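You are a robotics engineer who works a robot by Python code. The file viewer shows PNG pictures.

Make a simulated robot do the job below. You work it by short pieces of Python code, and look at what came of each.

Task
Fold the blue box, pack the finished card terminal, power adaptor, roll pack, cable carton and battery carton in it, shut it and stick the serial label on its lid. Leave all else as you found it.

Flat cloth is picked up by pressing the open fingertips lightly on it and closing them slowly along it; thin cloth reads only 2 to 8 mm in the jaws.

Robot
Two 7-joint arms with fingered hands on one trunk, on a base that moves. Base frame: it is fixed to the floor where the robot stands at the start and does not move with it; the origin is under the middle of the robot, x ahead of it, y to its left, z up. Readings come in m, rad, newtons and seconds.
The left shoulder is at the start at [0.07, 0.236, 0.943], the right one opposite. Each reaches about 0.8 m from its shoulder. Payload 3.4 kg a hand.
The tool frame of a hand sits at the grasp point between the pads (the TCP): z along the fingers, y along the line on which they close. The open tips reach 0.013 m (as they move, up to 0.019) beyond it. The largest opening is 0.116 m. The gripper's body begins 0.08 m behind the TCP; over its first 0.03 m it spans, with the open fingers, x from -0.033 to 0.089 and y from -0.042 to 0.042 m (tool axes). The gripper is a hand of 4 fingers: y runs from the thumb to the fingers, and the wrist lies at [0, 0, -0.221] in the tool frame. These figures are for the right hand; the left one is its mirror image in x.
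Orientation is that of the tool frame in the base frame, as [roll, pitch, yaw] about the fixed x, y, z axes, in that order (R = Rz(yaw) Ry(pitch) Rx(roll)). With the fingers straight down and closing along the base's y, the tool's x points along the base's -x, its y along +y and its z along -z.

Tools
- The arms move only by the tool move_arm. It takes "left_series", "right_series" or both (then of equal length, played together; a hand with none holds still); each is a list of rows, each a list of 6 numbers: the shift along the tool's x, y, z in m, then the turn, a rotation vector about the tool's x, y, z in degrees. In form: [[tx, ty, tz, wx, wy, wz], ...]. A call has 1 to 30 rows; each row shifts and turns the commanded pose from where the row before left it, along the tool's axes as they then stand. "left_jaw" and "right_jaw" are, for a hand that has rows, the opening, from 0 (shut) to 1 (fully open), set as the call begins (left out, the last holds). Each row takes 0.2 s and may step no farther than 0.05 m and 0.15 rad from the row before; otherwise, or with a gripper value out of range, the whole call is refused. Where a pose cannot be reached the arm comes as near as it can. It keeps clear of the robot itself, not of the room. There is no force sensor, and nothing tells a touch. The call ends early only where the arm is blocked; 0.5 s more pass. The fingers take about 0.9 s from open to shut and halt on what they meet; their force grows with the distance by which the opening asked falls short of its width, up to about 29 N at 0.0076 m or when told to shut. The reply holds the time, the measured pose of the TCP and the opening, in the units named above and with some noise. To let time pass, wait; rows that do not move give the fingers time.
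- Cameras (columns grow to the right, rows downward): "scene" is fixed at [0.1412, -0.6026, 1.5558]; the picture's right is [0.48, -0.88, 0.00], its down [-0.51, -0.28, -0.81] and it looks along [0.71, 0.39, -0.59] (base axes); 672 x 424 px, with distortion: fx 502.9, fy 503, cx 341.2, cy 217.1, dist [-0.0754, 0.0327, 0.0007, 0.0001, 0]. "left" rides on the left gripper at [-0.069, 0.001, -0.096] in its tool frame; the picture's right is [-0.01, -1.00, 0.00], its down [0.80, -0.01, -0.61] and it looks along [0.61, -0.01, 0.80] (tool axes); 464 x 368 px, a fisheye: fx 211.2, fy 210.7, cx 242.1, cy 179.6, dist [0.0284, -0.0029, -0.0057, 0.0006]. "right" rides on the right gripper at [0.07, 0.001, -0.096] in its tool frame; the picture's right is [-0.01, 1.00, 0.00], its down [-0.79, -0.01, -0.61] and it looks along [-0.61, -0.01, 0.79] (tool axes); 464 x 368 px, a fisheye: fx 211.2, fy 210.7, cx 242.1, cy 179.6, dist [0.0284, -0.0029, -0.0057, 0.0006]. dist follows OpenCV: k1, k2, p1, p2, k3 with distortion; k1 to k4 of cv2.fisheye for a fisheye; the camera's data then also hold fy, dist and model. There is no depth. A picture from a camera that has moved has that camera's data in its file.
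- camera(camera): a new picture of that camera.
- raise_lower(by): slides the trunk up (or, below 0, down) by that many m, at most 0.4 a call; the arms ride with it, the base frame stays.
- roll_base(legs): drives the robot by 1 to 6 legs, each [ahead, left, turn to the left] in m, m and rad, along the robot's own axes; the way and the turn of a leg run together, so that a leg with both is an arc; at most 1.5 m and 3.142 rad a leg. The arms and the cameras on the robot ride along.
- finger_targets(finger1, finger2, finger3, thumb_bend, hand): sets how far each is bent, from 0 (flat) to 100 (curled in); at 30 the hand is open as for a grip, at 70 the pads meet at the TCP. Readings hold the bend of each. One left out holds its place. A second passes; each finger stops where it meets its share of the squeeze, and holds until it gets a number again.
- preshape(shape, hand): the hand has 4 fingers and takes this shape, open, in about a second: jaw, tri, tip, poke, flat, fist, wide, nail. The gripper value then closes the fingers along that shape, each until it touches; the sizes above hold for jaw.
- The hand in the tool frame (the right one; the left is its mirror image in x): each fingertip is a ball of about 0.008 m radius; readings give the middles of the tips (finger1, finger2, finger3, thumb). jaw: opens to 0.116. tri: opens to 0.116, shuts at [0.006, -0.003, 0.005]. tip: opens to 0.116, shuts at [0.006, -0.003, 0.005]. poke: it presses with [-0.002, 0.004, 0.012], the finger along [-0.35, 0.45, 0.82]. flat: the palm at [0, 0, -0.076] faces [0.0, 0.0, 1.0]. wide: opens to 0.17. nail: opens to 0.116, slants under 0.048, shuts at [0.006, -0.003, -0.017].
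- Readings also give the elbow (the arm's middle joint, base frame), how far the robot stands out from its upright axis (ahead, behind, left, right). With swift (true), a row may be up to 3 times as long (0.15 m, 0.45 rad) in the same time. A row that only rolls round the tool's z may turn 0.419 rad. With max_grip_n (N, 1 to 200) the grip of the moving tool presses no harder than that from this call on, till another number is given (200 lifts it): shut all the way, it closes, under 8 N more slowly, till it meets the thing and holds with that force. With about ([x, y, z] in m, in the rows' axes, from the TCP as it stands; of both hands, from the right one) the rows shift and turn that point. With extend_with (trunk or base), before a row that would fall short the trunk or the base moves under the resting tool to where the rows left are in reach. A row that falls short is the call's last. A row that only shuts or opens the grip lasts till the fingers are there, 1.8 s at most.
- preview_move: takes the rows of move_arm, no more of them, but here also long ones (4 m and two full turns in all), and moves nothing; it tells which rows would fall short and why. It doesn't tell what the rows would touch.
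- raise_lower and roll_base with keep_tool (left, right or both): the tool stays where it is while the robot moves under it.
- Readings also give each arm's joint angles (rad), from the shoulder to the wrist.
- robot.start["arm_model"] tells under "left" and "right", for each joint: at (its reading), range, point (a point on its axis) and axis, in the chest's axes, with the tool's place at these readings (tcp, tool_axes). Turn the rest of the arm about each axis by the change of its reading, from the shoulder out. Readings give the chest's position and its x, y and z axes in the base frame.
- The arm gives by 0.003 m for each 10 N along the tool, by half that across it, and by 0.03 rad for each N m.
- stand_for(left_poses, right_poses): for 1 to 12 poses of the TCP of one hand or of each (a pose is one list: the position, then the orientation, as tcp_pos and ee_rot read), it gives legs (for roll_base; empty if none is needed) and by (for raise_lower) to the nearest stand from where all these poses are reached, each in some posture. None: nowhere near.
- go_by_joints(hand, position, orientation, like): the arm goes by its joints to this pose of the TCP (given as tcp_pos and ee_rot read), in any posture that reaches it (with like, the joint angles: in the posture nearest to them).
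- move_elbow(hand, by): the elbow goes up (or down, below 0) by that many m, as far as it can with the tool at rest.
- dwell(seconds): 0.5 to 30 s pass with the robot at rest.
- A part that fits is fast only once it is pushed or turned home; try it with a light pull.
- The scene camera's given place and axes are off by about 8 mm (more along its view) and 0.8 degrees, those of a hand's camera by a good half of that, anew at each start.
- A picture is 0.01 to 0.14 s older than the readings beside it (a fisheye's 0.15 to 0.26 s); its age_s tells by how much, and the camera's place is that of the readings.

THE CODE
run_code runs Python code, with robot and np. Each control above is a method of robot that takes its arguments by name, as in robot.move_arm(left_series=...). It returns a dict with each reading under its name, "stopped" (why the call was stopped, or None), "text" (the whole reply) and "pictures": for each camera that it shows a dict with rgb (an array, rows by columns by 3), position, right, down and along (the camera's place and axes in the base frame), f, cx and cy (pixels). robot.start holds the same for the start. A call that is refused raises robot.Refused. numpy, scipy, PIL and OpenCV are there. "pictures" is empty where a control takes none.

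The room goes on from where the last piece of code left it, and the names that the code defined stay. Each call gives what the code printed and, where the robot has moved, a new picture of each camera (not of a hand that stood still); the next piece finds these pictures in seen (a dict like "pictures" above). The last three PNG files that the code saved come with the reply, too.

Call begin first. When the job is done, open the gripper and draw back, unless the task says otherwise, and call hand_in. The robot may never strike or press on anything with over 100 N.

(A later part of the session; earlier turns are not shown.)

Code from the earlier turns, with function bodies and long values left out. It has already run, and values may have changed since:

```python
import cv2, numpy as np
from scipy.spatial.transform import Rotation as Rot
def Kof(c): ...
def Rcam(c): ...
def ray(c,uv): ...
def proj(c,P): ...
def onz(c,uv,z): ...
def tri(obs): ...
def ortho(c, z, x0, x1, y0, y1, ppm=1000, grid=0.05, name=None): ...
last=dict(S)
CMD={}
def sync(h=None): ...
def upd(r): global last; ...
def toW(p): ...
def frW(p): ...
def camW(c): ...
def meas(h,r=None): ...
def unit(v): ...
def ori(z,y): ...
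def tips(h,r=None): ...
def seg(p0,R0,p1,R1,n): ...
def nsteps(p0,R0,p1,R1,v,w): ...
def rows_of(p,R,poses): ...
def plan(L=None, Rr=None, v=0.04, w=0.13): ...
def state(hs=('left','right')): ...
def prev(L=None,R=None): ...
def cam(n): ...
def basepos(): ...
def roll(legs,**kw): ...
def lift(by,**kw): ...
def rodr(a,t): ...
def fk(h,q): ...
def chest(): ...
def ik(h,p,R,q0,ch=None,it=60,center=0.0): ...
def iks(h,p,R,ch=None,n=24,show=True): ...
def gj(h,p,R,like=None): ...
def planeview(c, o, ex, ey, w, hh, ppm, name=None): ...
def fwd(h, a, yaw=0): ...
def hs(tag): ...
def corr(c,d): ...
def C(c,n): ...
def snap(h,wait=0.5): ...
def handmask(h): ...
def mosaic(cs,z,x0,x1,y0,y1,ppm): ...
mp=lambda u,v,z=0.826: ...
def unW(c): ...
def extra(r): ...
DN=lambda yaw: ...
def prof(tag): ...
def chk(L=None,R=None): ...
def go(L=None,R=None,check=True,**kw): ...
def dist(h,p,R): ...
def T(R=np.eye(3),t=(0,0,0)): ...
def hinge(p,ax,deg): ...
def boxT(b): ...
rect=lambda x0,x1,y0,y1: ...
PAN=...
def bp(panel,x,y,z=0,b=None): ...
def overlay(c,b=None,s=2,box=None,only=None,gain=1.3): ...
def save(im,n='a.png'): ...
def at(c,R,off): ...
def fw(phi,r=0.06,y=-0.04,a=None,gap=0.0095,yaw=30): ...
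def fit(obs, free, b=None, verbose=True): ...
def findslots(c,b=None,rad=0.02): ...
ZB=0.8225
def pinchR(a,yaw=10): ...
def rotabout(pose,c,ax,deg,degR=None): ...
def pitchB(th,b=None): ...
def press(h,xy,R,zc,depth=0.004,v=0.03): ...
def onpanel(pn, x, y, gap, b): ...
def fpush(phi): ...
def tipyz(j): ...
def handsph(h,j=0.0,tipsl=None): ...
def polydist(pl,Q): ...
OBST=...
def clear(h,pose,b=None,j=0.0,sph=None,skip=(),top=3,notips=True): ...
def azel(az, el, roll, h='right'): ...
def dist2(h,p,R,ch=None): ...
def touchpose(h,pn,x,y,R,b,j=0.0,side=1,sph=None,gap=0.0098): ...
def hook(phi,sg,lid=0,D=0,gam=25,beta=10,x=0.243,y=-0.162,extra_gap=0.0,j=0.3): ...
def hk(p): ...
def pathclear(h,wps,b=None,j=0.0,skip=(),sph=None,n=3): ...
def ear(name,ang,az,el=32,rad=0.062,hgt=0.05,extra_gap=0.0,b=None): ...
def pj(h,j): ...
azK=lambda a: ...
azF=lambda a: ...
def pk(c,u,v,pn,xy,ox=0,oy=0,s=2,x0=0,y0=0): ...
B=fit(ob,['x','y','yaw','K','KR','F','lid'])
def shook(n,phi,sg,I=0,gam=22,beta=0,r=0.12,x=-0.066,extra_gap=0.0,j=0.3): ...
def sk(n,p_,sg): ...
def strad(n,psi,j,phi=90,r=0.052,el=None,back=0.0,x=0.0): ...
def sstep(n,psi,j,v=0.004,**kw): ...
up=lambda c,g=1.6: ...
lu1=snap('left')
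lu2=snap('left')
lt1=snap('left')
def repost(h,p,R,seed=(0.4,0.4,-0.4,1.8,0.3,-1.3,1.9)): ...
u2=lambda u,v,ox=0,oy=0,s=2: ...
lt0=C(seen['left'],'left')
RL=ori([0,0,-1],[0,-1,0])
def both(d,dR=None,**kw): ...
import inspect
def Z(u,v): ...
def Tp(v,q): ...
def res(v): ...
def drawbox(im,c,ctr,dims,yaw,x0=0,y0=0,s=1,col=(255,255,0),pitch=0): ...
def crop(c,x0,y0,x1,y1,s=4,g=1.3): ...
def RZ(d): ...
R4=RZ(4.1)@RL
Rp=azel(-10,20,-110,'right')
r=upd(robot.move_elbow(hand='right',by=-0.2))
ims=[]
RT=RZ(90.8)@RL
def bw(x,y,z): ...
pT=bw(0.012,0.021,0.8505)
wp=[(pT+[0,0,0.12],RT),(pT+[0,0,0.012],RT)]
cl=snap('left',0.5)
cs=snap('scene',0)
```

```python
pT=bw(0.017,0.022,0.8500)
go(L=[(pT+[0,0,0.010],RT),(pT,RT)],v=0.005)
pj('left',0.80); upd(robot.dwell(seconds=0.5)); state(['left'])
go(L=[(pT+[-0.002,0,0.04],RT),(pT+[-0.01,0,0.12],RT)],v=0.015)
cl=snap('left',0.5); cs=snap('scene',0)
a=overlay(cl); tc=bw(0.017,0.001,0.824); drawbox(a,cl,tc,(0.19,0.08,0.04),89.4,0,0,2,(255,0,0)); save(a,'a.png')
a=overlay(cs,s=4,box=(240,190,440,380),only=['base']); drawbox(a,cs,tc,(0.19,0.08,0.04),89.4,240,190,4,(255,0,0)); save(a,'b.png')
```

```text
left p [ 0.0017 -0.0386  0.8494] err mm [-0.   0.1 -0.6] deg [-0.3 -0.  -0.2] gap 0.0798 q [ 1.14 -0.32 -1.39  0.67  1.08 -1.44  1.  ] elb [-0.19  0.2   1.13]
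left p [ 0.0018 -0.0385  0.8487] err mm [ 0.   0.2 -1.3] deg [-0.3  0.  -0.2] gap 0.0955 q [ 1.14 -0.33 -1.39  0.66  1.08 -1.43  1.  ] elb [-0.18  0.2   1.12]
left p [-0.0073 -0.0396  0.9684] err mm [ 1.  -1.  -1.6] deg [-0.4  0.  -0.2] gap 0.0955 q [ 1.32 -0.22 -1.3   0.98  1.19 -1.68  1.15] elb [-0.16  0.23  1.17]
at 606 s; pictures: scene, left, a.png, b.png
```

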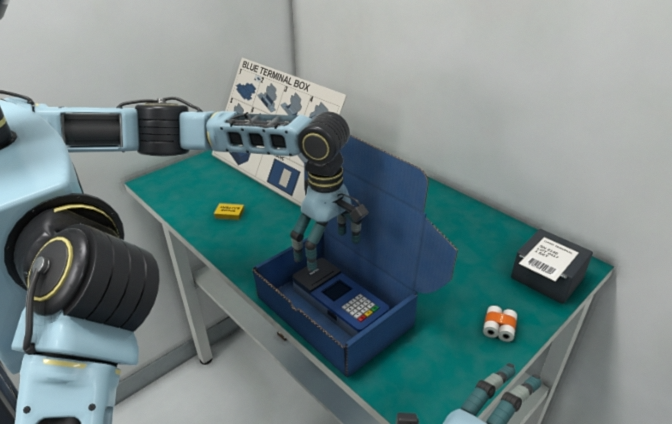

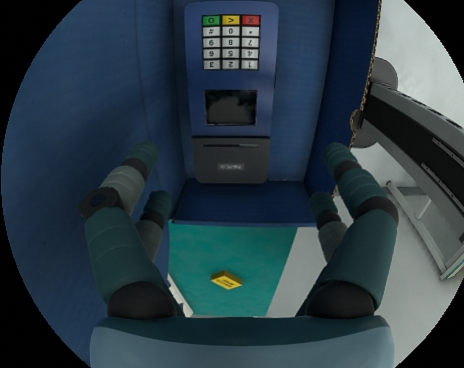

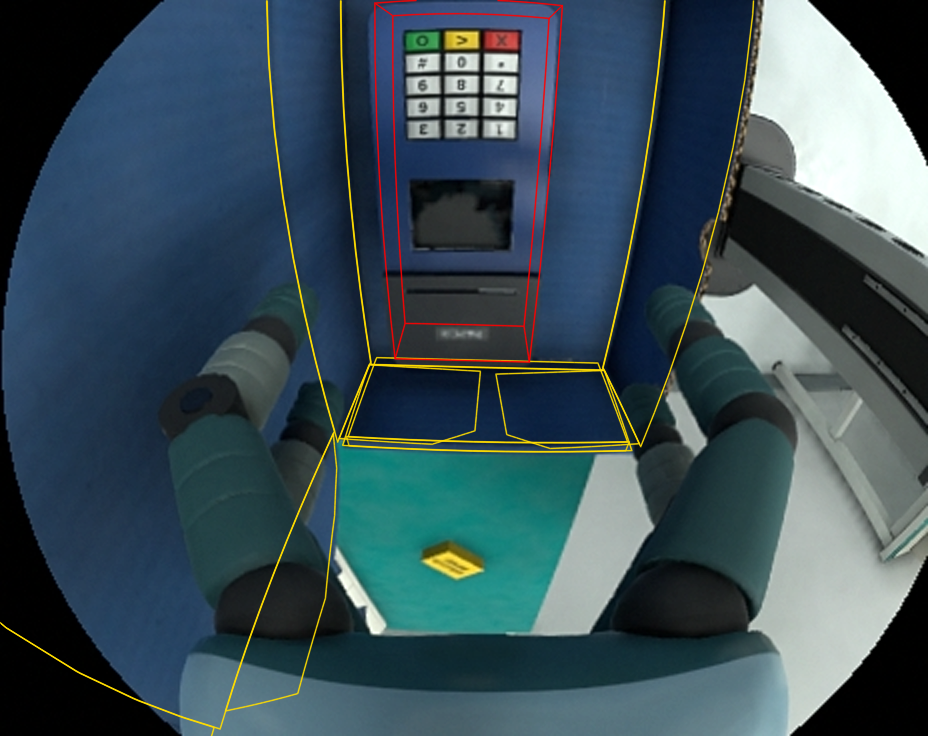

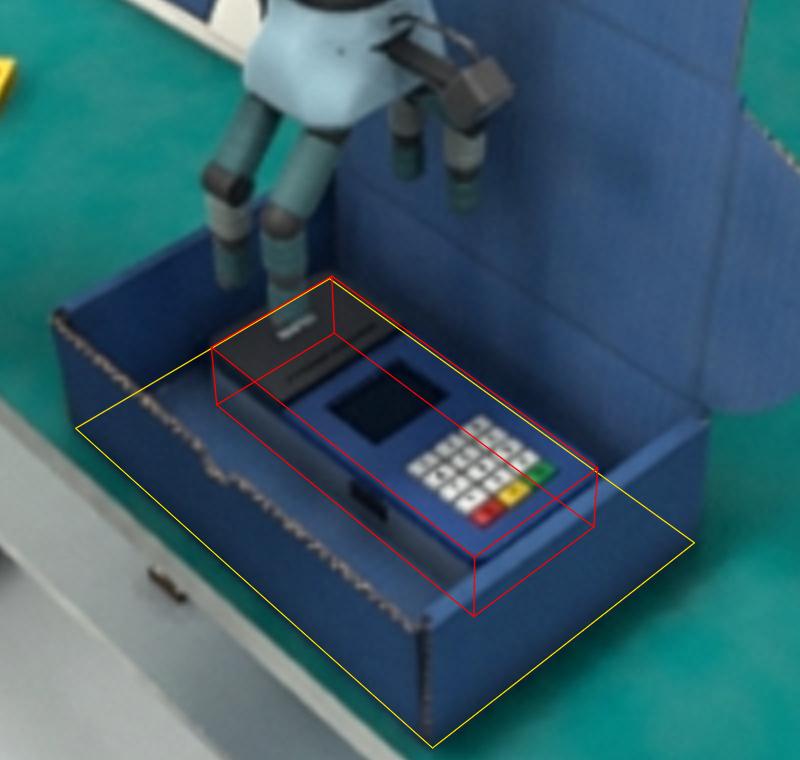

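```python
def RY(d): return Rot.from_euler('y',d,degrees=True).as_matrix()
def RX(d): return Rot.from_euler('x',d,degrees=True).as_matrix()
Rpush=RZ(-0.6)@RY(6)@RL
print(Rpush[:,2])
def tipat(R,c,sx=0.019): return np.array(c)-R@np.array([sx,0,0.005])
p0=tipat(Rpush,bw(-0.0345,0,0.845)); p1=tipat(Rpush,bw(-0.008,0,0.845))
print(p0,p1,clear('left',(p0,Rpush),j=1),clear('left',(p1,Rpush),j=1))
wp=[((-0.04,-0.04,0.98),RT),(p0+[0,0,0.12],Rpush),(p0,Rpush),(p1,Rpush)]
print(pathclear('left',wp,j=1),chk(L=wp))
```

```text
[-0.1045  0.0011 -0.9945]
[-0.0684 -0.0599  0.852 ] [-0.0419 -0.0602  0.852 ] [(6.2, 'F', 'tip'), (13.6, 'base', 'tip'), (17.5, 'table', 'tip')] [(13.6, 'base', 'tip'), (17.5, 'table', 'tip'), (32.6, 'F', 'tip')]
[(6.2, 'F', 'tip', 0.9), (13.6, 'base', 'tip', 0.9), (17.5, 'table', 'tip', 0.9)] []
at 606 s; pictures: scene
```

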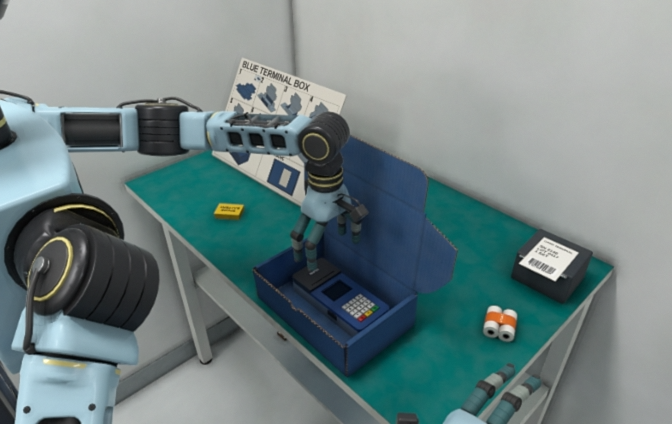

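```python
go(L=wp[:2],v=0.03,w=0.1,lj=1.0)
go(L=[(p0+[0,0,0.03],Rpush)],v=0.02)
cl=snap('left',0.5)
a=overlay(cl); drawbox(a,cl,tc,(0.19,0.08,0.04),89.4,0,0,2,(255,0,0)); save(a,'a.png')
print(tips('left'))
```

```text
left p [-0.0693 -0.06    0.9711] err mm [-1.  -0.  -0.9] deg [-0.3 -0.  -0.1] gap 0.1156 q [ 1.35 -0.22 -1.38  1.09  1.36 -1.7  -0.29] elb [-0.16  0.23  1.17]
left p [-0.0689 -0.059   0.8807] err mm [-0.5  0.9 -1.3] deg [-0.3  0.  -0.1] gap 0.1156 q [ 1.19 -0.25 -1.48  0.98  1.26 -1.55 -0.36] elb [-0.17  0.22  1.13]
[[-0.0883 -0.1249  0.8791]
 [-0.051  -0.1257  0.8739]
 [-0.05    0.0068  0.8751]
 [-0.0869  0.0078  0.8778]]
at 612 s; pictures: scene, left, a.png
```

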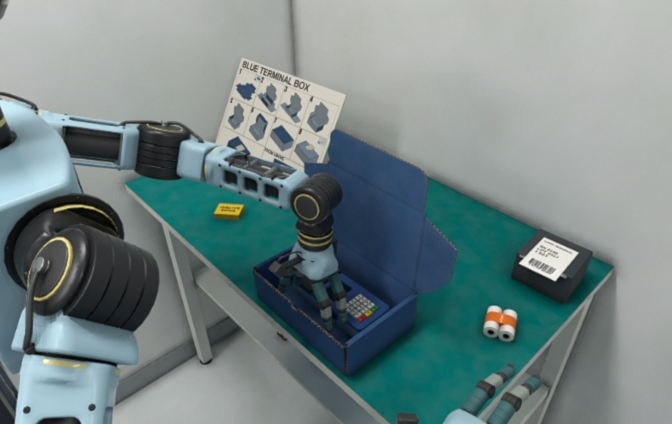

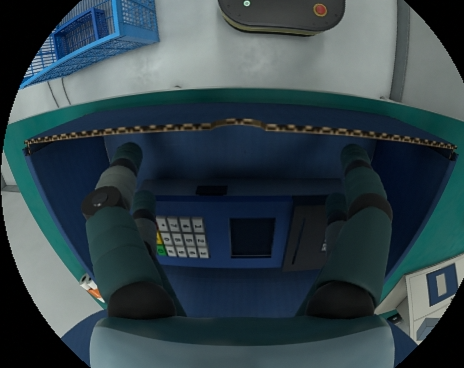

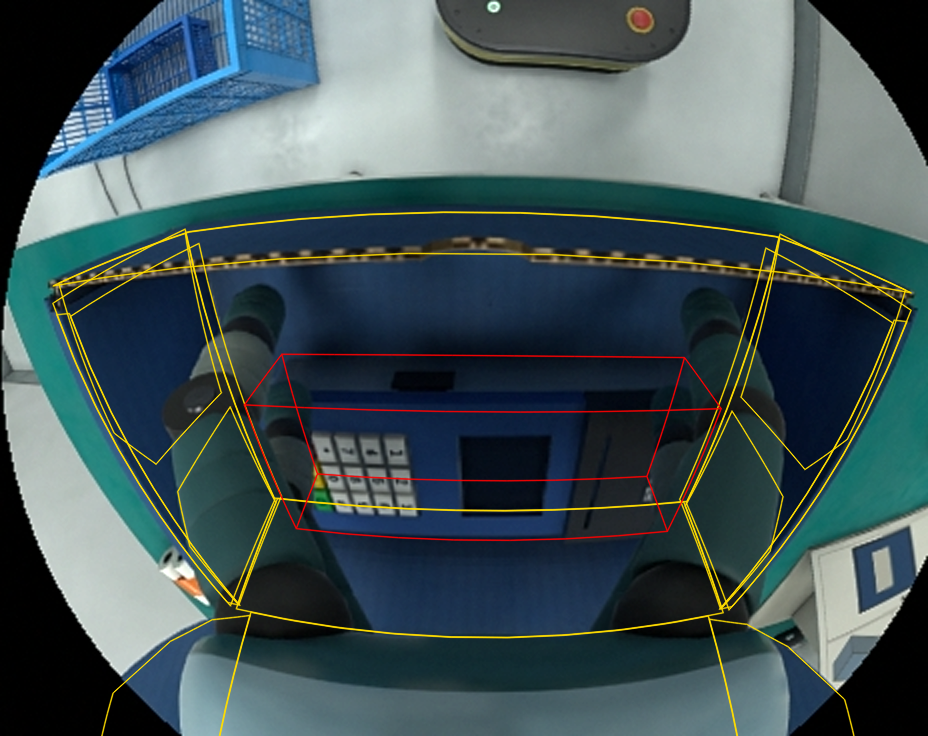

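```python
go(L=[(p0+[-0.002,0,0.025],Rpush),(p0+[-0.002,0,0],Rpush)],v=0.01)
go(L=[(p1+[-0.002,0,0],Rpush)],v=0.005)
print(tips('left'))
go(L=[(p1+[-0.008,0,0.003],Rpush),(p1+[-0.008,0,0.13],Rpush)],v=0.02)
cl=snap('left',0.5); cs=snap('scene',0)
tc=bw(0.039,0.001,0.824)
a=overlay(cl); drawbox(a,cl,tc,(0.19,0.08,0.04),89.4,0,0,2,(255,0,0)); save(a,'a.png')
a=overlay(cs,s=4,box=(240,190,440,380),only=['base']); drawbox(a,cs,tc,(0.19,0.08,0.04),89.4,240,190,4,(255,0,0)); save(a,'b.png')
```

```text
left p [-0.0695 -0.0602  0.8505] err mm [ 0.9 -0.3 -1.5] deg [-0.3  0.  -0.1] gap 0.1156 q [ 1.14 -0.27 -1.51  0.91  1.24 -1.49 -0.39] elb [-0.18  0.21  1.12]
left p [-0.0435 -0.0602  0.8534] err mm [0.4 0.  1.4] deg [-0.3  0.  -0.1] gap 0.1155 q [ 1.16 -0.35 -1.48  0.7   1.24 -1.47 -0.52] elb [-0.19  0.19  1.12]
[[-0.0628 -0.126   0.8516]
 [-0.0257 -0.1266  0.848 ]
 [-0.0238  0.006   0.8465]
 [-0.0614  0.0067  0.8503]]
left p [-0.0497 -0.0621  0.9817] err mm [ 0.2 -1.8 -0.3] deg [-0.4 -0.  -0. ] gap 0.1155 q [ 1.37 -0.26 -1.35  0.97  1.35 -1.71 -0.37] elb [-0.16  0.21  1.18]
at 617 s; pictures: scene, left, a.png, b.png
```

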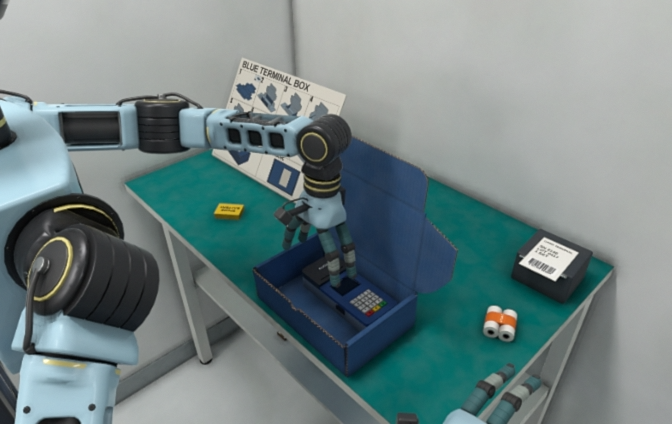

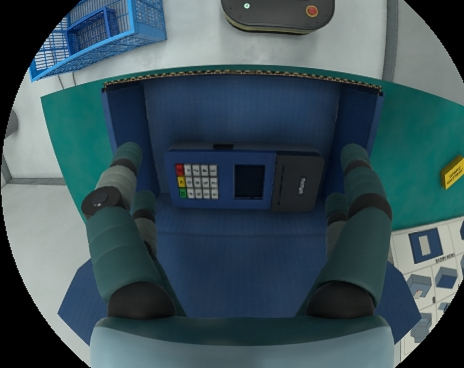

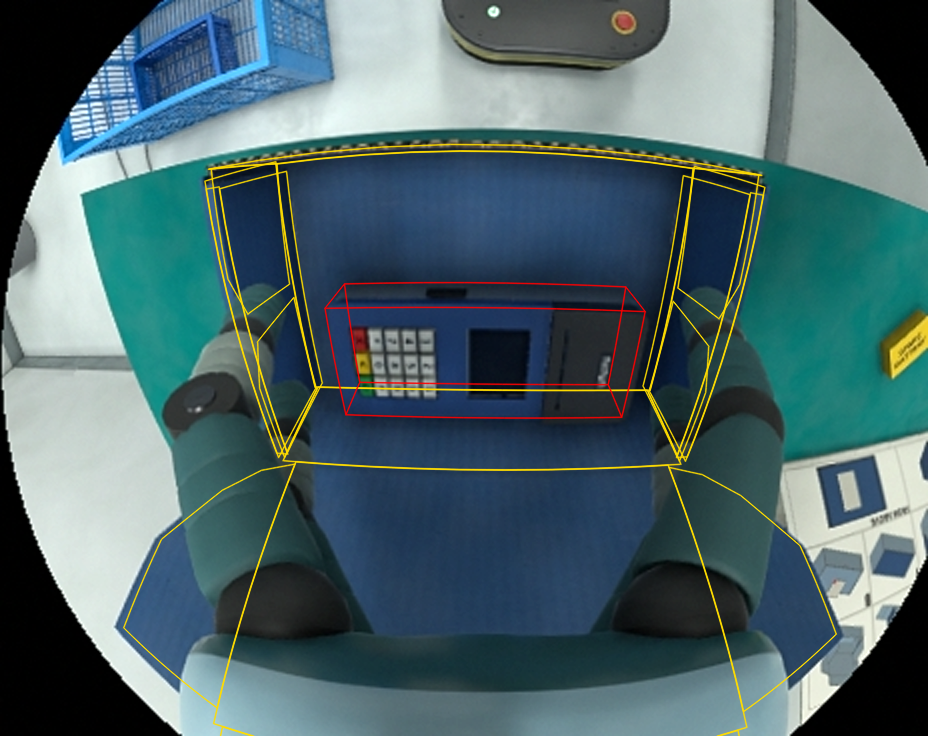

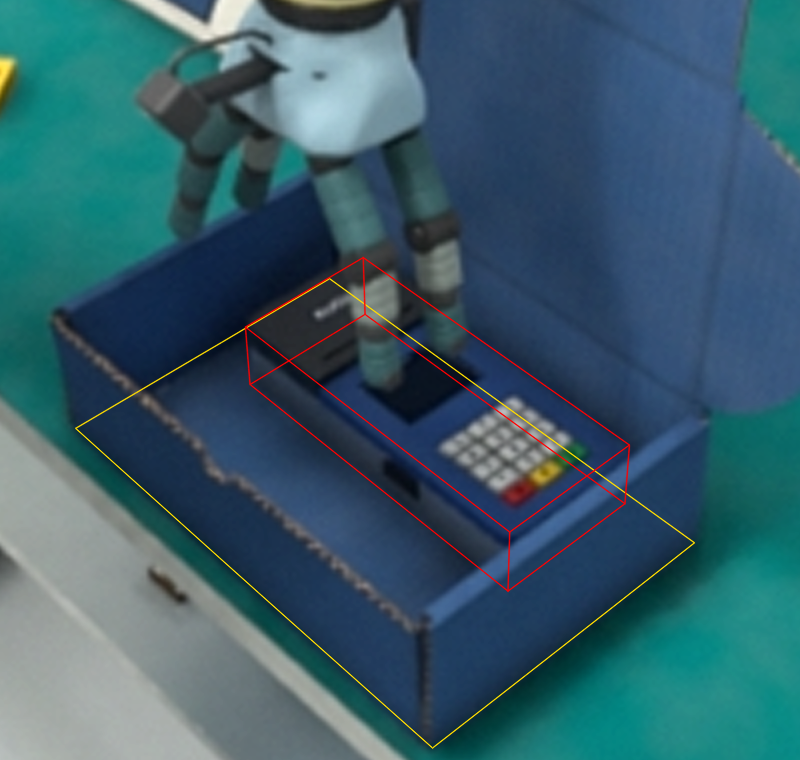

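```python
for k,v in last.items():
    if k not in('pictures','text'): print(k,v)
for n in ['l0','l1','l2','l3','r0','r1','r2','r3','r0_','lu1','lu2','lt0','lt1','c3']:
    c=globals()[n]; print(n,np.round(c['position'],2),np.round(c['along'],2))
save(np.hstack([up(lu1,1.4),up(lu2,1.4)]),'a.png')
save(np.hstack([up(lt0,1.4),up(lt1,1.4)]),'b.png')
```

```text
stopped None
clock 617.3
left_tcp_pos [0.7241, -0.2409, 0.9815]
left_ee_rot [3.136, 0.104, -0.318]
left_finger_gap 0.1155
left_shape jaw
left_bend [30.0, 30.0, 30.0, 25.0]
left_fingertips [[-0.0182, 0.066, 0.0041], [0.0192, 0.0664, 0.0047], [0.0188, -0.0664, 0.004], [-0.0183, -0.0667, 0.0047]]
left_joint angles [1.368, -0.265, -1.353, 0.972, 1.354, -1.712, -0.368]
left_elbow [0.6988, 0.0569, 1.1802]
right_tcp_pos [0.5698, -0.6214, 0.9671]
right_ee_rot [1.94, 0.33, 1.214]
right_finger_gap 0.1159
right_shape jaw
right_bend [30.0, 30.0, 30.0, 26.0]
right_fingertips [[0.0188, 0.066, 0.0053], [-0.019, 0.0664, 0.0049], [-0.0188, -0.0658, 0.005], [0.0182, -0.0654, 0.0051]]
right_joint angles [2.262, 2.559, -2.351, 2.039, 1.234, -0.346, -0.689]
right_elbow [0.1467, -0.3349, 1.0698]
trunk travel left (down, up) [-0.73, 0.21]
robot x, y, heading [0.3506, 0.021, -0.312]
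stands out [0.509, 0.263, 0.298, 0.597]
chest position [0.3502, 0.022, 1.2234]
chest axes [[0.9527, -0.304, -0.0016], [0.304, 0.9527, 0.0021], [0.0009, -0.0025, 1.0]]
arm_model {'left': {'at': [2.19004, 0.76463, -1.42977, 1.75685, -0.97773, 2.01027, -0.40858], 'range': [[-1.15192, 2.96706], [-0.40143, 2.56563], [-2.56563, 2.56563], [0.03491, 2.51327], [-2.86234, 2.86234], [-2.00713, 2.00713], [-3.00197, 3.00197]], 'point': [[0.0679, 0.1692, 0.0002], [0.0679, 0.2361, 0.0002], [0.116, 0.2929, 0.0347], [0.2419, 0.405, 0.1299], [0.2958, 0.3401, 0.1859], [0.3699, 0.1688, 0.2739], [0.37, 0.1687, 0.2189]], 'axis': [[0.0, -1.0, 0.0], [-0.5823, 0.0, 0.813], [-0.5867, -0.6923, -0.4201], [0.6556, -0.1014, -0.7483], [-0.3587, 0.8302, -0.4267], [0.9174, 0.3979, 0.003], [-0.0033, 0.0002, 1.0]], 'slides': [False, False, False, False, False, False, False], 'tcp': [0.3706, 0.1687, 0.0525], 'tool_axes': [[-1.0, -0.0007, -0.0033], [-0.0007, 1.0, -0.0002], [0.0033, -0.0002, -1.0]]}, 'right': {'at': [-0.33493, 2.55761, 0.86097, 1.37078, -0.67562, 1.90869, 2.14449], 'range': [[-1.15192, 2.96706], [-0.40143, 2.56563], [-2.56563, 2.56563], [0.03491, 2.51327], [-2.86234, 2.86234], [-2.00713, 2.00713], [-3.00197, 3.00197]], 'point': [[0.0679, -0.1691, 0.0003], [0.0679, -0.236, 0.0003], [0.0902, -0.2813, 0.065], [0.164, -0.3687, 0.2212], [0.2442, -0.3382, 0.2749], [0.4076, -0.2328, 0.3441], [0.4079, -0.2328, 0.2891]], 'axis': [[0.0, -1.0, 0.0], [-0.9452, 0.0, 0.3266], [0.2725, -0.5513, 0.7886], [-0.5995, 0.5437, 0.5873], [0.7917, 0.5106, 0.3354], [-0.5413, 0.8408, -0.0023], [0.0048, 0.0003, -1.0]], 'slides': [False, False, False, False, False, False, False], 'tcp': [0.4086, -0.2327, 0.1227], 'tool_axes': [[-1.0, 0.0017, -0.0048], [0.0017, 1.0, 0.0003], [0.0048, 0.0003, -1.0]]}}
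left joints allow a turn about the tool's z of [2.618, -3.316]
left hand out of reach, approached as far as the arm can row 1 (row 1: the arm is stretched; short by 0.026 m and 0.035 rad)
right hand out of reach, approached as far as the arm can row 1
taken 
right joints allow a turn about the tool's z of [3.665, -5.411]
cut short leg 1
l0 [0.45 0.17 1.09] [-0.61 -0.01 -0.79]
l1 [-0.03  0.5   0.97] [ 0.6   0.01 -0.8 ]
l2 [-0.13  0.03  0.93] [ 0.6   0.01 -0.8 ]
l3 [-0.14  0.12  0.96] [ 0.6  -0.02 -0.8 ]
r0 [ 0.34 -0.23  1.16] [ 0.61 -0.01 -0.8 ]
r1 [-0.08 -0.19  1.04] [ 0.61 -0.   -0.79]
r2 [-0.06 -0.25  0.99] [-0.    0.21 -0.98]
r3 [-0.06 -0.02  0.95] [-0.01 -0.3  -0.96]
r0_ [-0.26 -0.24  0.86] [ 0.9  -0.3  -0.33]
lu1 [-0.37  0.25  0.86] [ 0.62 -0.01 -0.79]
lu2 [-0.38  0.44  0.83] [ 0.65 -0.18 -0.73]
lt0 [-0.15  0.33  1.15] [ 0.05 -0.01 -1.  ]
lt1 [-0.08  0.4   1.08] [ 0.05 -0.01 -1.  ]
c3 [0.09 0.35 1.05] [ 0.51 -0.01 -0.86]
at 617 s; pictures: a.png, b.png
```

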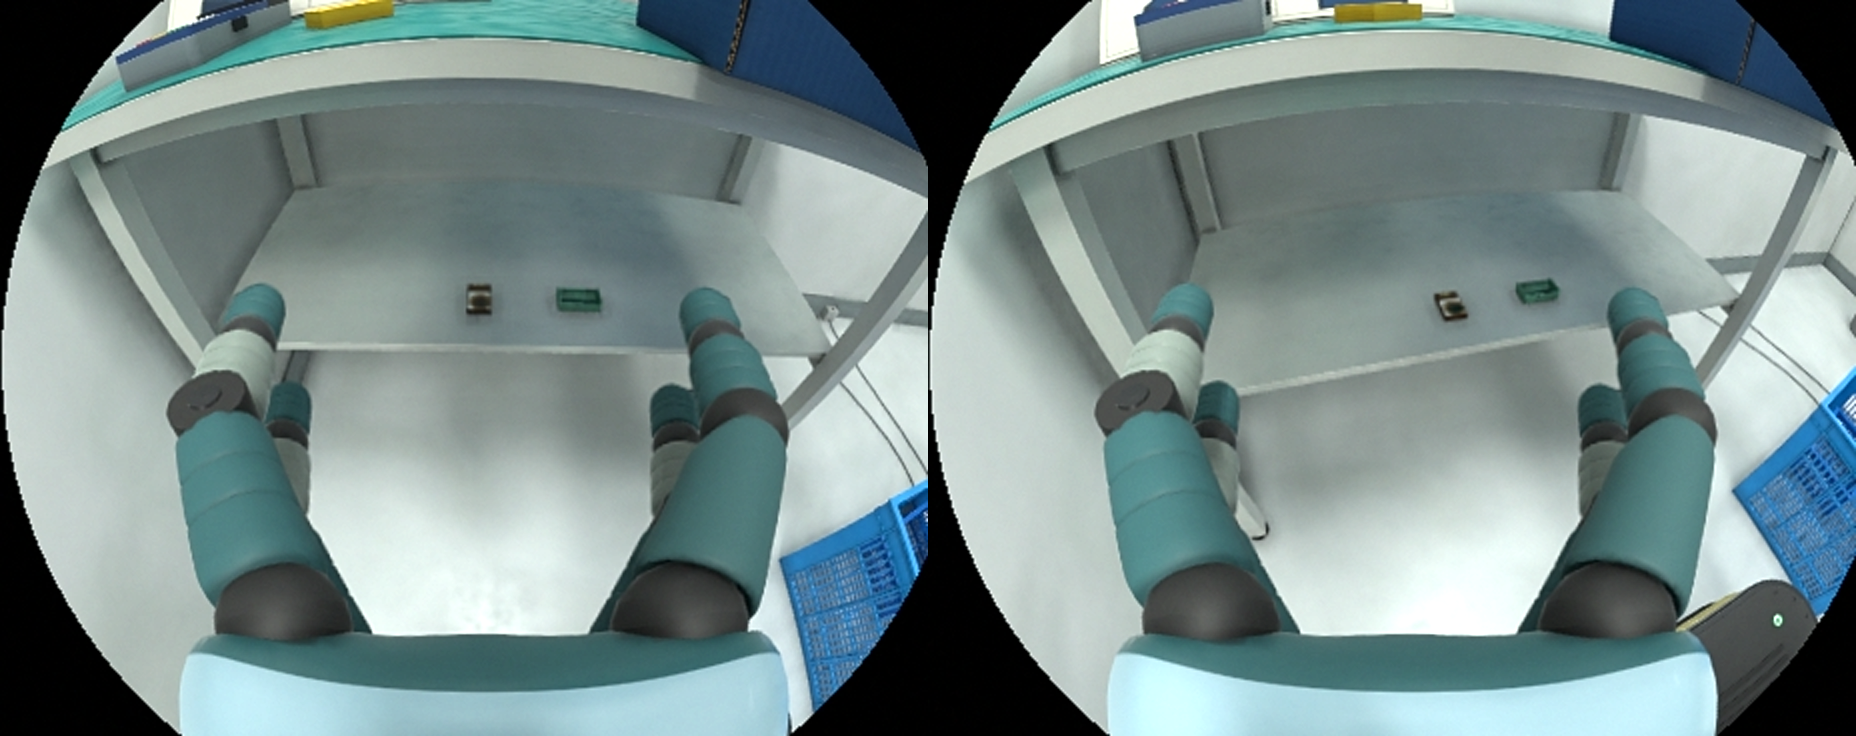

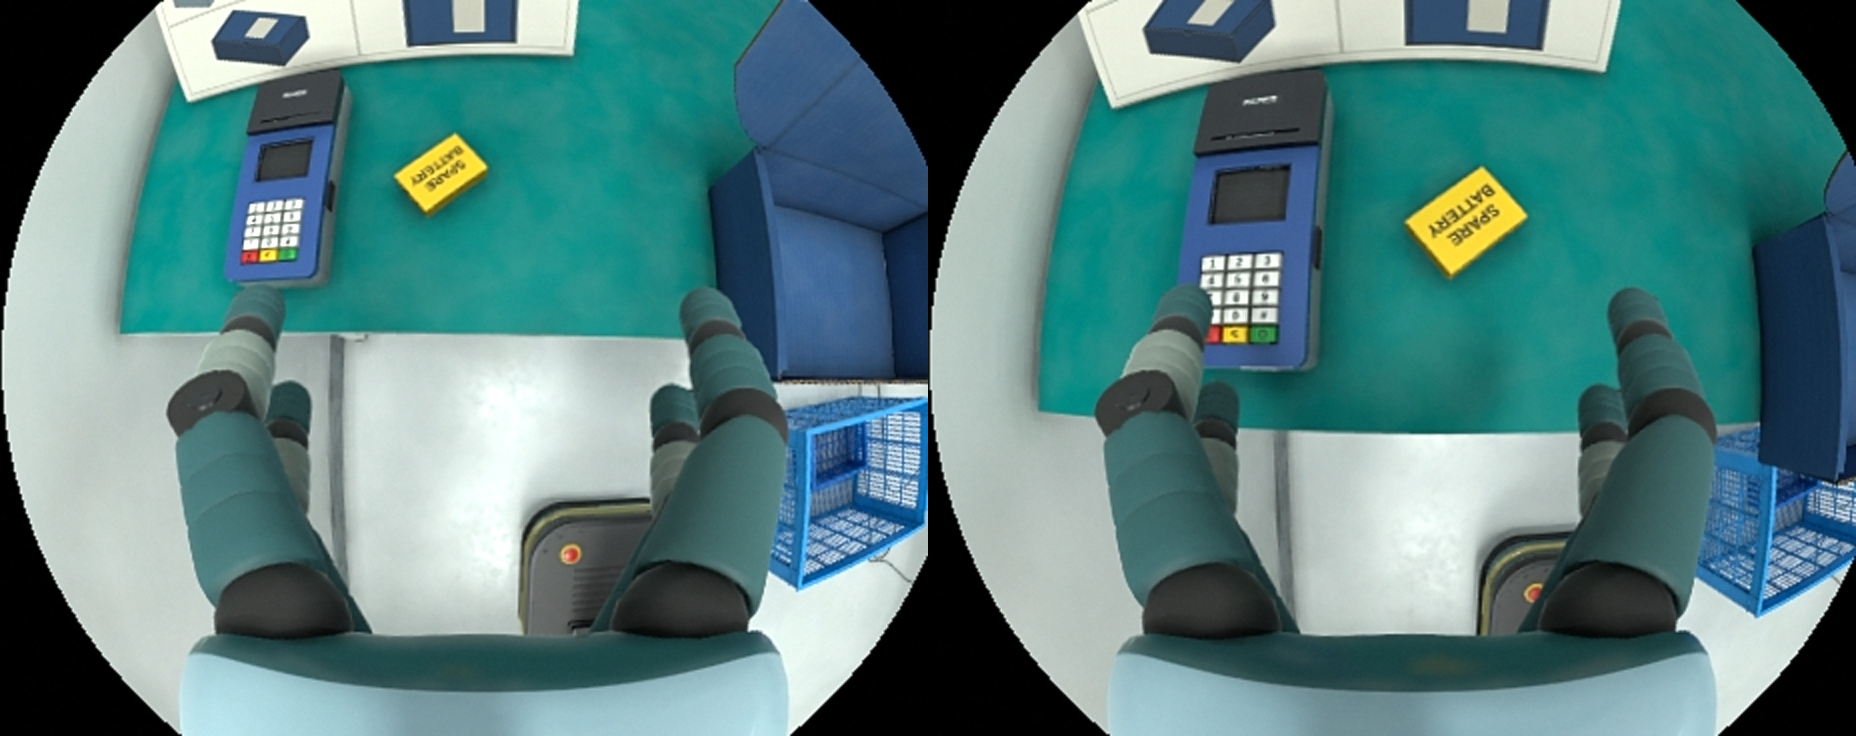

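```python
Rb=RZ(150)@RL
wp=[((-0.07,0.0,1.0),RZ(45)@RL),((-0.07,0.3,1.0),RZ(150)@RL)]
print(chk(L=wp),pathclear('left',wp,j=1))
go(L=wp,v=0.04,w=0.13)
b1=snap('left',0.5)
go(L=[((-0.07,0.42,0.92),RZ(170)@RL)],v=0.04)
b2=snap('left',0.5)
save(up(b1,1.5),'a.png'); save(up(b2,1.5),'b.png')
```

```text
[] [(70.3, 'tuck', 'block', 0.0), (70.5, 'lid', 'block', 0.0), (75.4, 'DL', 'tip', 0.44)]
left p [-0.0691  0.3014  0.9984] err mm [ 0.9  1.4 -1.6] deg [-0.1  0.3 -0.1] gap 0.1155 q [ 1.18  1.03 -1.14  2.06  1.44 -1.74  2.03] elb [-0.26  0.53  1.17]
left p [-0.0701  0.4193  0.918 ] err mm [-0.1 -0.7 -2. ] deg [-0.2  0.1 -0. ] gap 0.1155 q [ 0.96  1.32 -1.16  1.95  1.37 -1.46  2.01] elb [-0.33  0.57  1.18]
at 625 s; pictures: scene, left, a.png, b.png
```

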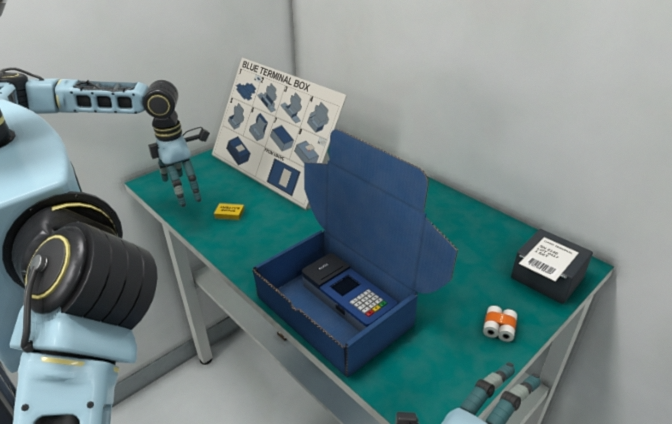

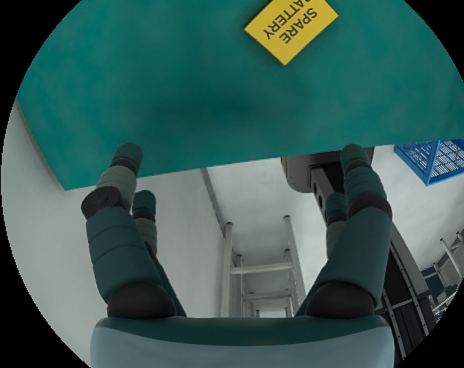

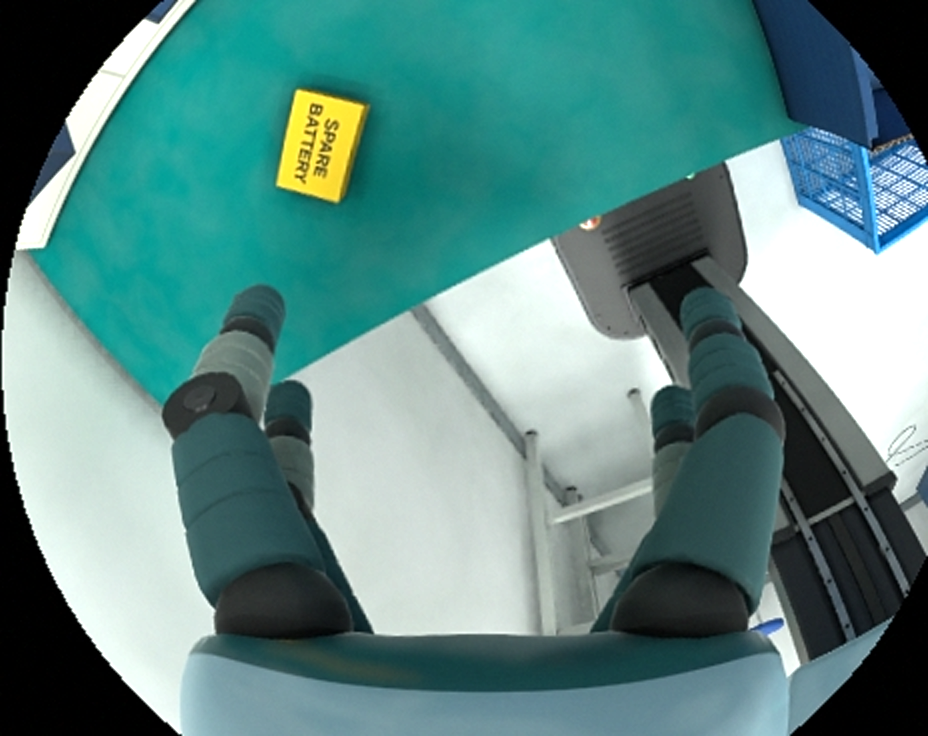

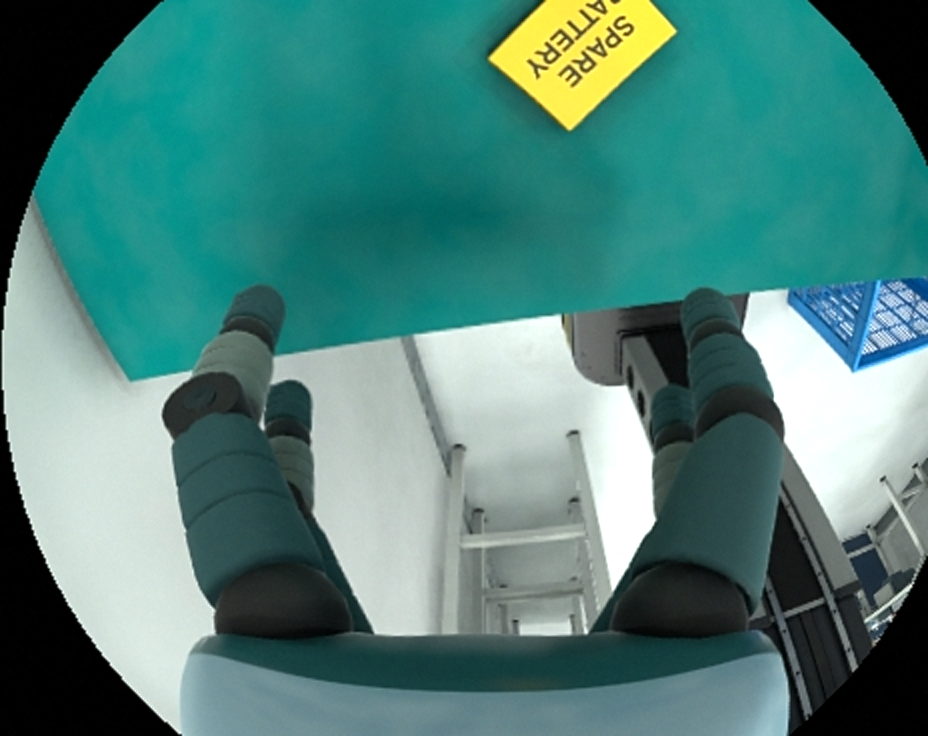

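```python
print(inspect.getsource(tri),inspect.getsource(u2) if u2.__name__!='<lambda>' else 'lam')
def U(u,v): return ((u+.5)/2-.5,(v+.5)/2-.5)
for n,a,b in [('col top R',(893,478),(858,588)),('col base L',(622,288),(622,340)),('crate',(877,250),(857,368)),('leg1',(531,432),(458,446)),('leg2',(633,391),(573,432)),('rail L',(803,524),(772,620)),('rail R',(858,497),(823,603))]:
    print(n,tri([(b1,U(*a)),(b2,U(*b))]))
print(basepos(),chest()[0])
a=ortho(b1,0.16,-0.9,-0.1,-0.4,0.5,ppm=800,grid=0.1); b=ortho(lt0,0.16,-0.9,-0.1,-0.4,0.5,ppm=800,grid=0.1)
save(np.hstack([a,b]),'a.png')
```

```text
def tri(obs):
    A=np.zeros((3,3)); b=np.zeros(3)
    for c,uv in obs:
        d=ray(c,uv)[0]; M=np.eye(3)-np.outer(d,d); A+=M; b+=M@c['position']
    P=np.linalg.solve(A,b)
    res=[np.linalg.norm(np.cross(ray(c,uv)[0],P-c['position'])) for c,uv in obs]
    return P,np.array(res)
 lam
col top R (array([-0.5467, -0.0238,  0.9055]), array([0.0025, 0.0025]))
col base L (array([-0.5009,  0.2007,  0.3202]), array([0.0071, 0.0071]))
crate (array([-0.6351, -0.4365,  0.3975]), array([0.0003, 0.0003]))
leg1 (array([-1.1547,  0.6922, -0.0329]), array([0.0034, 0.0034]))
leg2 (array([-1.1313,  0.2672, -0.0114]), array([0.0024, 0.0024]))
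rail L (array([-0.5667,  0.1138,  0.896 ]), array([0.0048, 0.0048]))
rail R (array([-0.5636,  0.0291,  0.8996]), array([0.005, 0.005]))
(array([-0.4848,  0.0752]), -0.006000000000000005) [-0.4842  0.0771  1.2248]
at 625 s; pictures: a.png
```

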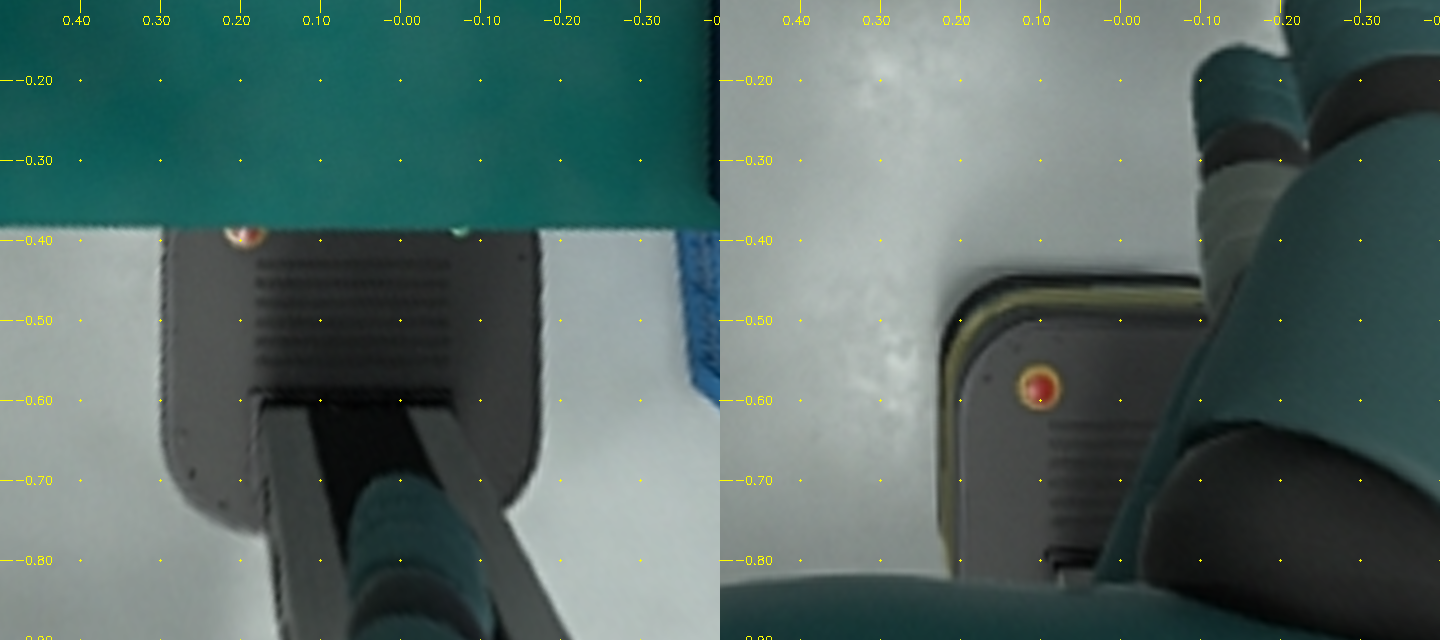

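```python
print('button',tri([(cl,U(625,20)),(b1,U(590,222))]),tri([(cl,U(493,12)),(b1,U(690,176))]))
for uv in [(790,680),(890,620)]:
    d=ray(b1,U(*uv))[0]; print(uv,d,[ (b1['position']+d*(x-b1['position'][0])/d[0]).round(3) for x in(-0.35,-0.45,-0.55)])
def rectdist(P,o,u,v):
    # rectangle o + s u + t v
    Q=P-o; s=np.clip(Q@u/(u@u),0,1); t=np.clip(Q@v/(v@v),0,1)
    return np.linalg.norm(Q-np.outer(s,u)-np.outer(t,v),axis=1)
SIGN=[np.array([0.165,0.245,0.82]),np.array([0,0.415,0]),np.array([0.155,0,0.26])]
def armsph(pts):
    S=[]
    for a,b,r0,r1 in((1,3,0.065,0.06),(3,5,0.055,0.045)):
        for f in np.linspace(0,1,9): S.append(list(pts[a]+(pts[b]-pts[a])*f)+[r0+(r1-r0)*f])
    return np.array(S)
def envclear(P,r,b=None):
    out={}
    out['sign']=(rectdist(P,*SIGN)-r-0.003).min()
    out['wall']=(0.56-P[:,0]-r).min(); out['lwall']=(0.72-P[:,1]-r).min()
    M=boxT(b or B); out['lid']=min((polydist(PAN[k],(P-M[k][:3,3])@M[k][:3,:3])-r).min() for k in('lid','tuck','DL','DR'))
    return out
def chestat(x,y,hd,z): return (np.array([x,y,z]),RZ(hd))
def fullclear(h,p,R,pts,j=0.7):
    S=armsph(pts); H=handsph(h,j); P=np.vstack([S[:,:3],np.array(p)+H[:,:3]@R.T]); r=np.r_[S[:,3],H[:,3]]
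    return envclear(P,r)
import itertools,time
t0=time.time(); out=[]
pA=np.array([0.438,0.38,0.838])
for hd,bx,by,cz in itertools.product((-20,-40),(-0.2,),(0.05,0.15,0.25),(1.25,1.38)):
    ch=chestat(bx,by,hd,cz)
    for yaw,tilt in itertools.product((25,205,115,295),(0,20)):
        R=RZ(yaw)@DN(0); R=Rot.from_rotvec(np.array([np.cos(np.radians(25)),np.sin(np.radians(25)),0])*np.radians(tilt)).as_matrix()@R
        if tilt and yaw in(115,295): continue
        if dist2('left',pA,R,ch)>0.585: continue
        for q,m,pts in iks('left',pA,R,ch,n=5,show=False):
            c=fullclear('left',pA,R,pts); out.append((round(min(c.values()),3),hd,bx,by,cz,yaw,tilt,round(m,2),q.round(2),pts[3].round(2),min(c,key=c.get)))
out.sort(key=lambda o:-o[0])
for o in out[:25]: print(o)
print(time.time()-t0)
```

```text
button (array([-0.3498,  0.1999,  0.2558]), array([0.0026, 0.0026])) (array([-0.3481, -0.0433,  0.2492]), array([0.0047, 0.0047]))
(790, 680) [-0.9923 -0.1196 -0.033 ] [array([-0.35 ,  0.22 ,  1.081]), array([-0.45 ,  0.208,  1.077]), array([-0.55 ,  0.196,  1.074])]
(890, 620) [-0.9392 -0.3399 -0.05  ] [array([-0.35 ,  0.136,  1.074]), array([-0.45 ,  0.1  ,  1.068]), array([-0.55 ,  0.063,  1.063])]
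(np.float64(0.029), -40, -0.2, 0.25, 1.25, 295, 0, np.float64(0.02), array([-1.13,  2.05,  0.22,  1.43,  2.07, -0.7 , -0.48]), array([0.26, 0.49, 1.28]), 'sign')
(np.float64(0.028), -40, -0.2, 0.25, 1.25, 205, 0, np.float64(0.01), array([-1.14,  2.04,  0.24,  1.43,  2.05, -0.72, -2.04]), array([0.26, 0.49, 1.28]), 'sign')
(np.float64(0.017), -40, -0.2, 0.15, 1.25, 115, 0, np.float64(0.26), array([-0.89,  1.79,  0.04,  1.37,  1.99, -0.78,  2.44]), array([0.23, 0.45, 1.27]), 'sign')
(np.float64(0.016), -40, -0.2, 0.25, 1.38, 25, 0, np.float64(0.88), array([ 0.72,  1.03, -1.42,  0.95, -1.58,  0.85, -2.12]), array([0.23, 0.48, 1.26]), 'sign')
(np.float64(0.013), -40, -0.2, 0.25, 1.38, 205, 0, np.float64(0.88), array([ 0.64,  1.02, -1.27,  0.95,  1.48, -0.89, -2.12]), array([0.23, 0.49, 1.25]), 'sign')
(np.float64(0.012), -40, -0.2, 0.25, 1.38, 295, 0, np.float64(0.91), array([ 0.62,  1.01, -1.23,  0.95,  1.46, -0.9 , -0.55]), array([0.22, 0.49, 1.25]), 'sign')
(np.float64(0.011), -40, -0.2, 0.15, 1.38, 25, 0, np.float64(0.83), array([ 0.42,  1.12, -1.06,  0.87,  1.61, -0.86,  0.74]), array([0.21, 0.42, 1.26]), 'sign')
(np.float64(0.011), -40, -0.2, 0.25, 1.38, 25, 0, np.float64(0.91), array([ 0.6 ,  1.01, -1.19,  0.95,  1.45, -0.91,  1.02]), array([0.22, 0.49, 1.25]), 'sign')
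(np.float64(0.011), -40, -0.2, 0.25, 1.38, 115, 0, np.float64(0.41), array([ 0.61,  1.01, -1.2 ,  0.95,  1.45, -0.91,  2.59]), array([0.22, 0.49, 1.25]), 'sign')
(np.float64(0.009), -40, -0.2, 0.25, 1.38, 205, 0, np.float64(0.91), array([ 0.56,  1.  , -1.11,  0.95, -1.74,  0.94,  1.01]), array([0.22, 0.49, 1.24]), 'sign')
(np.float64(0.008), -40, -0.2, 0.05, 1.38, 295, 0, np.float64(0.47), array([ 0.46,  1.09, -1.26,  0.5 , -1.08,  0.85,  1.84]), array([0.21, 0.32, 1.25]), 'sign')
(np.float64(0.008), -40, -0.2, 0.25, 1.25, 25, 20, np.float64(0.12), array([ 1.52,  0.03,  2.25,  1.16,  0.89,  0.99, -2.88]), array([0.23, 0.24, 1.22]), 'sign')
(np.float64(0.007), -40, -0.2, 0.25, 1.38, 115, 0, np.float64(0.91), array([ 0.53,  0.99, -1.05,  0.95, -1.78,  0.95, -0.56]), array([0.22, 0.49, 1.24]), 'sign')
(np.float64(0.006), -40, -0.2, 0.05, 1.38, 115, 0, np.float64(0.47), array([ 0.36,  1.08, -1.01,  0.5 , -1.27,  0.89, -1.28]), array([0.2 , 0.32, 1.24]), 'sign')
(np.float64(0.005), -40, -0.2, 0.25, 1.38, 205, 20, np.float64(0.29), array([ 0.76,  0.57, -0.87,  0.33,  0.9 , -1.27, -2.26]), array([0.22, 0.37, 1.22]), 'sign')
(np.float64(0.005), -40, -0.2, 0.25, 1.38, 295, 0, np.float64(0.43), array([ 0.5 ,  0.98, -0.98,  0.95, -1.81,  0.97,  2.57]), array([0.21, 0.49, 1.24]), 'sign')
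(np.float64(0.004), -40, -0.2, 0.25, 1.38, 205, 20, np.float64(0.3), array([0.87, 0.26, 1.54, 0.33, 1.68, 1.19, 0.58]), array([0.22, 0.33, 1.22]), 'sign')
(np.float64(0.003), -40, -0.2, 0.05, 1.25, 205, 0, np.float64(0.95), array([ 0.11,  1.62, -0.9 ,  1.18, -1.15,  0.88,  0.57]), array([0.19, 0.39, 1.24]), 'sign')
(np.float64(0.003), -40, -0.2, 0.05, 1.38, 25, 0, np.float64(0.47), array([ 0.3 ,  1.05, -0.8 ,  0.5 ,  1.71, -0.92,  0.3 ]), array([0.2 , 0.32, 1.24]), 'sign')
(np.float64(0.003), -40, -0.2, 0.15, 1.38, 205, 0, np.float64(0.6), array([ 0.27,  1.06, -0.75,  0.87,  1.43, -0.94, -2.41]), array([0.2 , 0.42, 1.24]), 'sign')
(np.float64(0.003), -40, -0.2, 0.25, 1.38, 25, 20, np.float64(0.3), array([ 0.86,  0.26,  1.49,  0.33,  1.74,  1.2 , -2.56]), array([0.22, 0.33, 1.22]), 'sign')
(np.float64(0.002), -40, -0.2, 0.05, 1.25, 25, 0, np.float64(0.9), array([ 0.41,  1.61, -1.17,  1.18,  1.96, -0.9 ,  0.57]), array([0.19, 0.39, 1.24]), 'sign')
(np.float64(0.002), -40, -0.2, 0.05, 1.25, 205, 0, np.float64(0.43), array([ 0.41,  1.61, -1.18,  1.18,  1.96, -0.9 , -2.57]), array([0.19, 0.39, 1.24]), 'sign')
(np.float64(0.001), -40, -0.2, 0.05, 1.25, 295, 0, np.float64(0.93), array([ 0.8 ,  1.61, -1.55,  1.18,  1.94, -0.91, -0.99]), array([0.19, 0.39, 1.24]), 'sign')
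(np.float64(0.001), -40, -0.2, 0.25, 1.38, 25, 20, np.float64(0.3), array([ 0.82,  0.26,  1.27,  0.33, -1.17, -1.23,  0.59]), array([0.22, 0.34, 1.21]), 'sign')
8.961629867553711
at 625 s; pictures: none, as the robot has not moved
```

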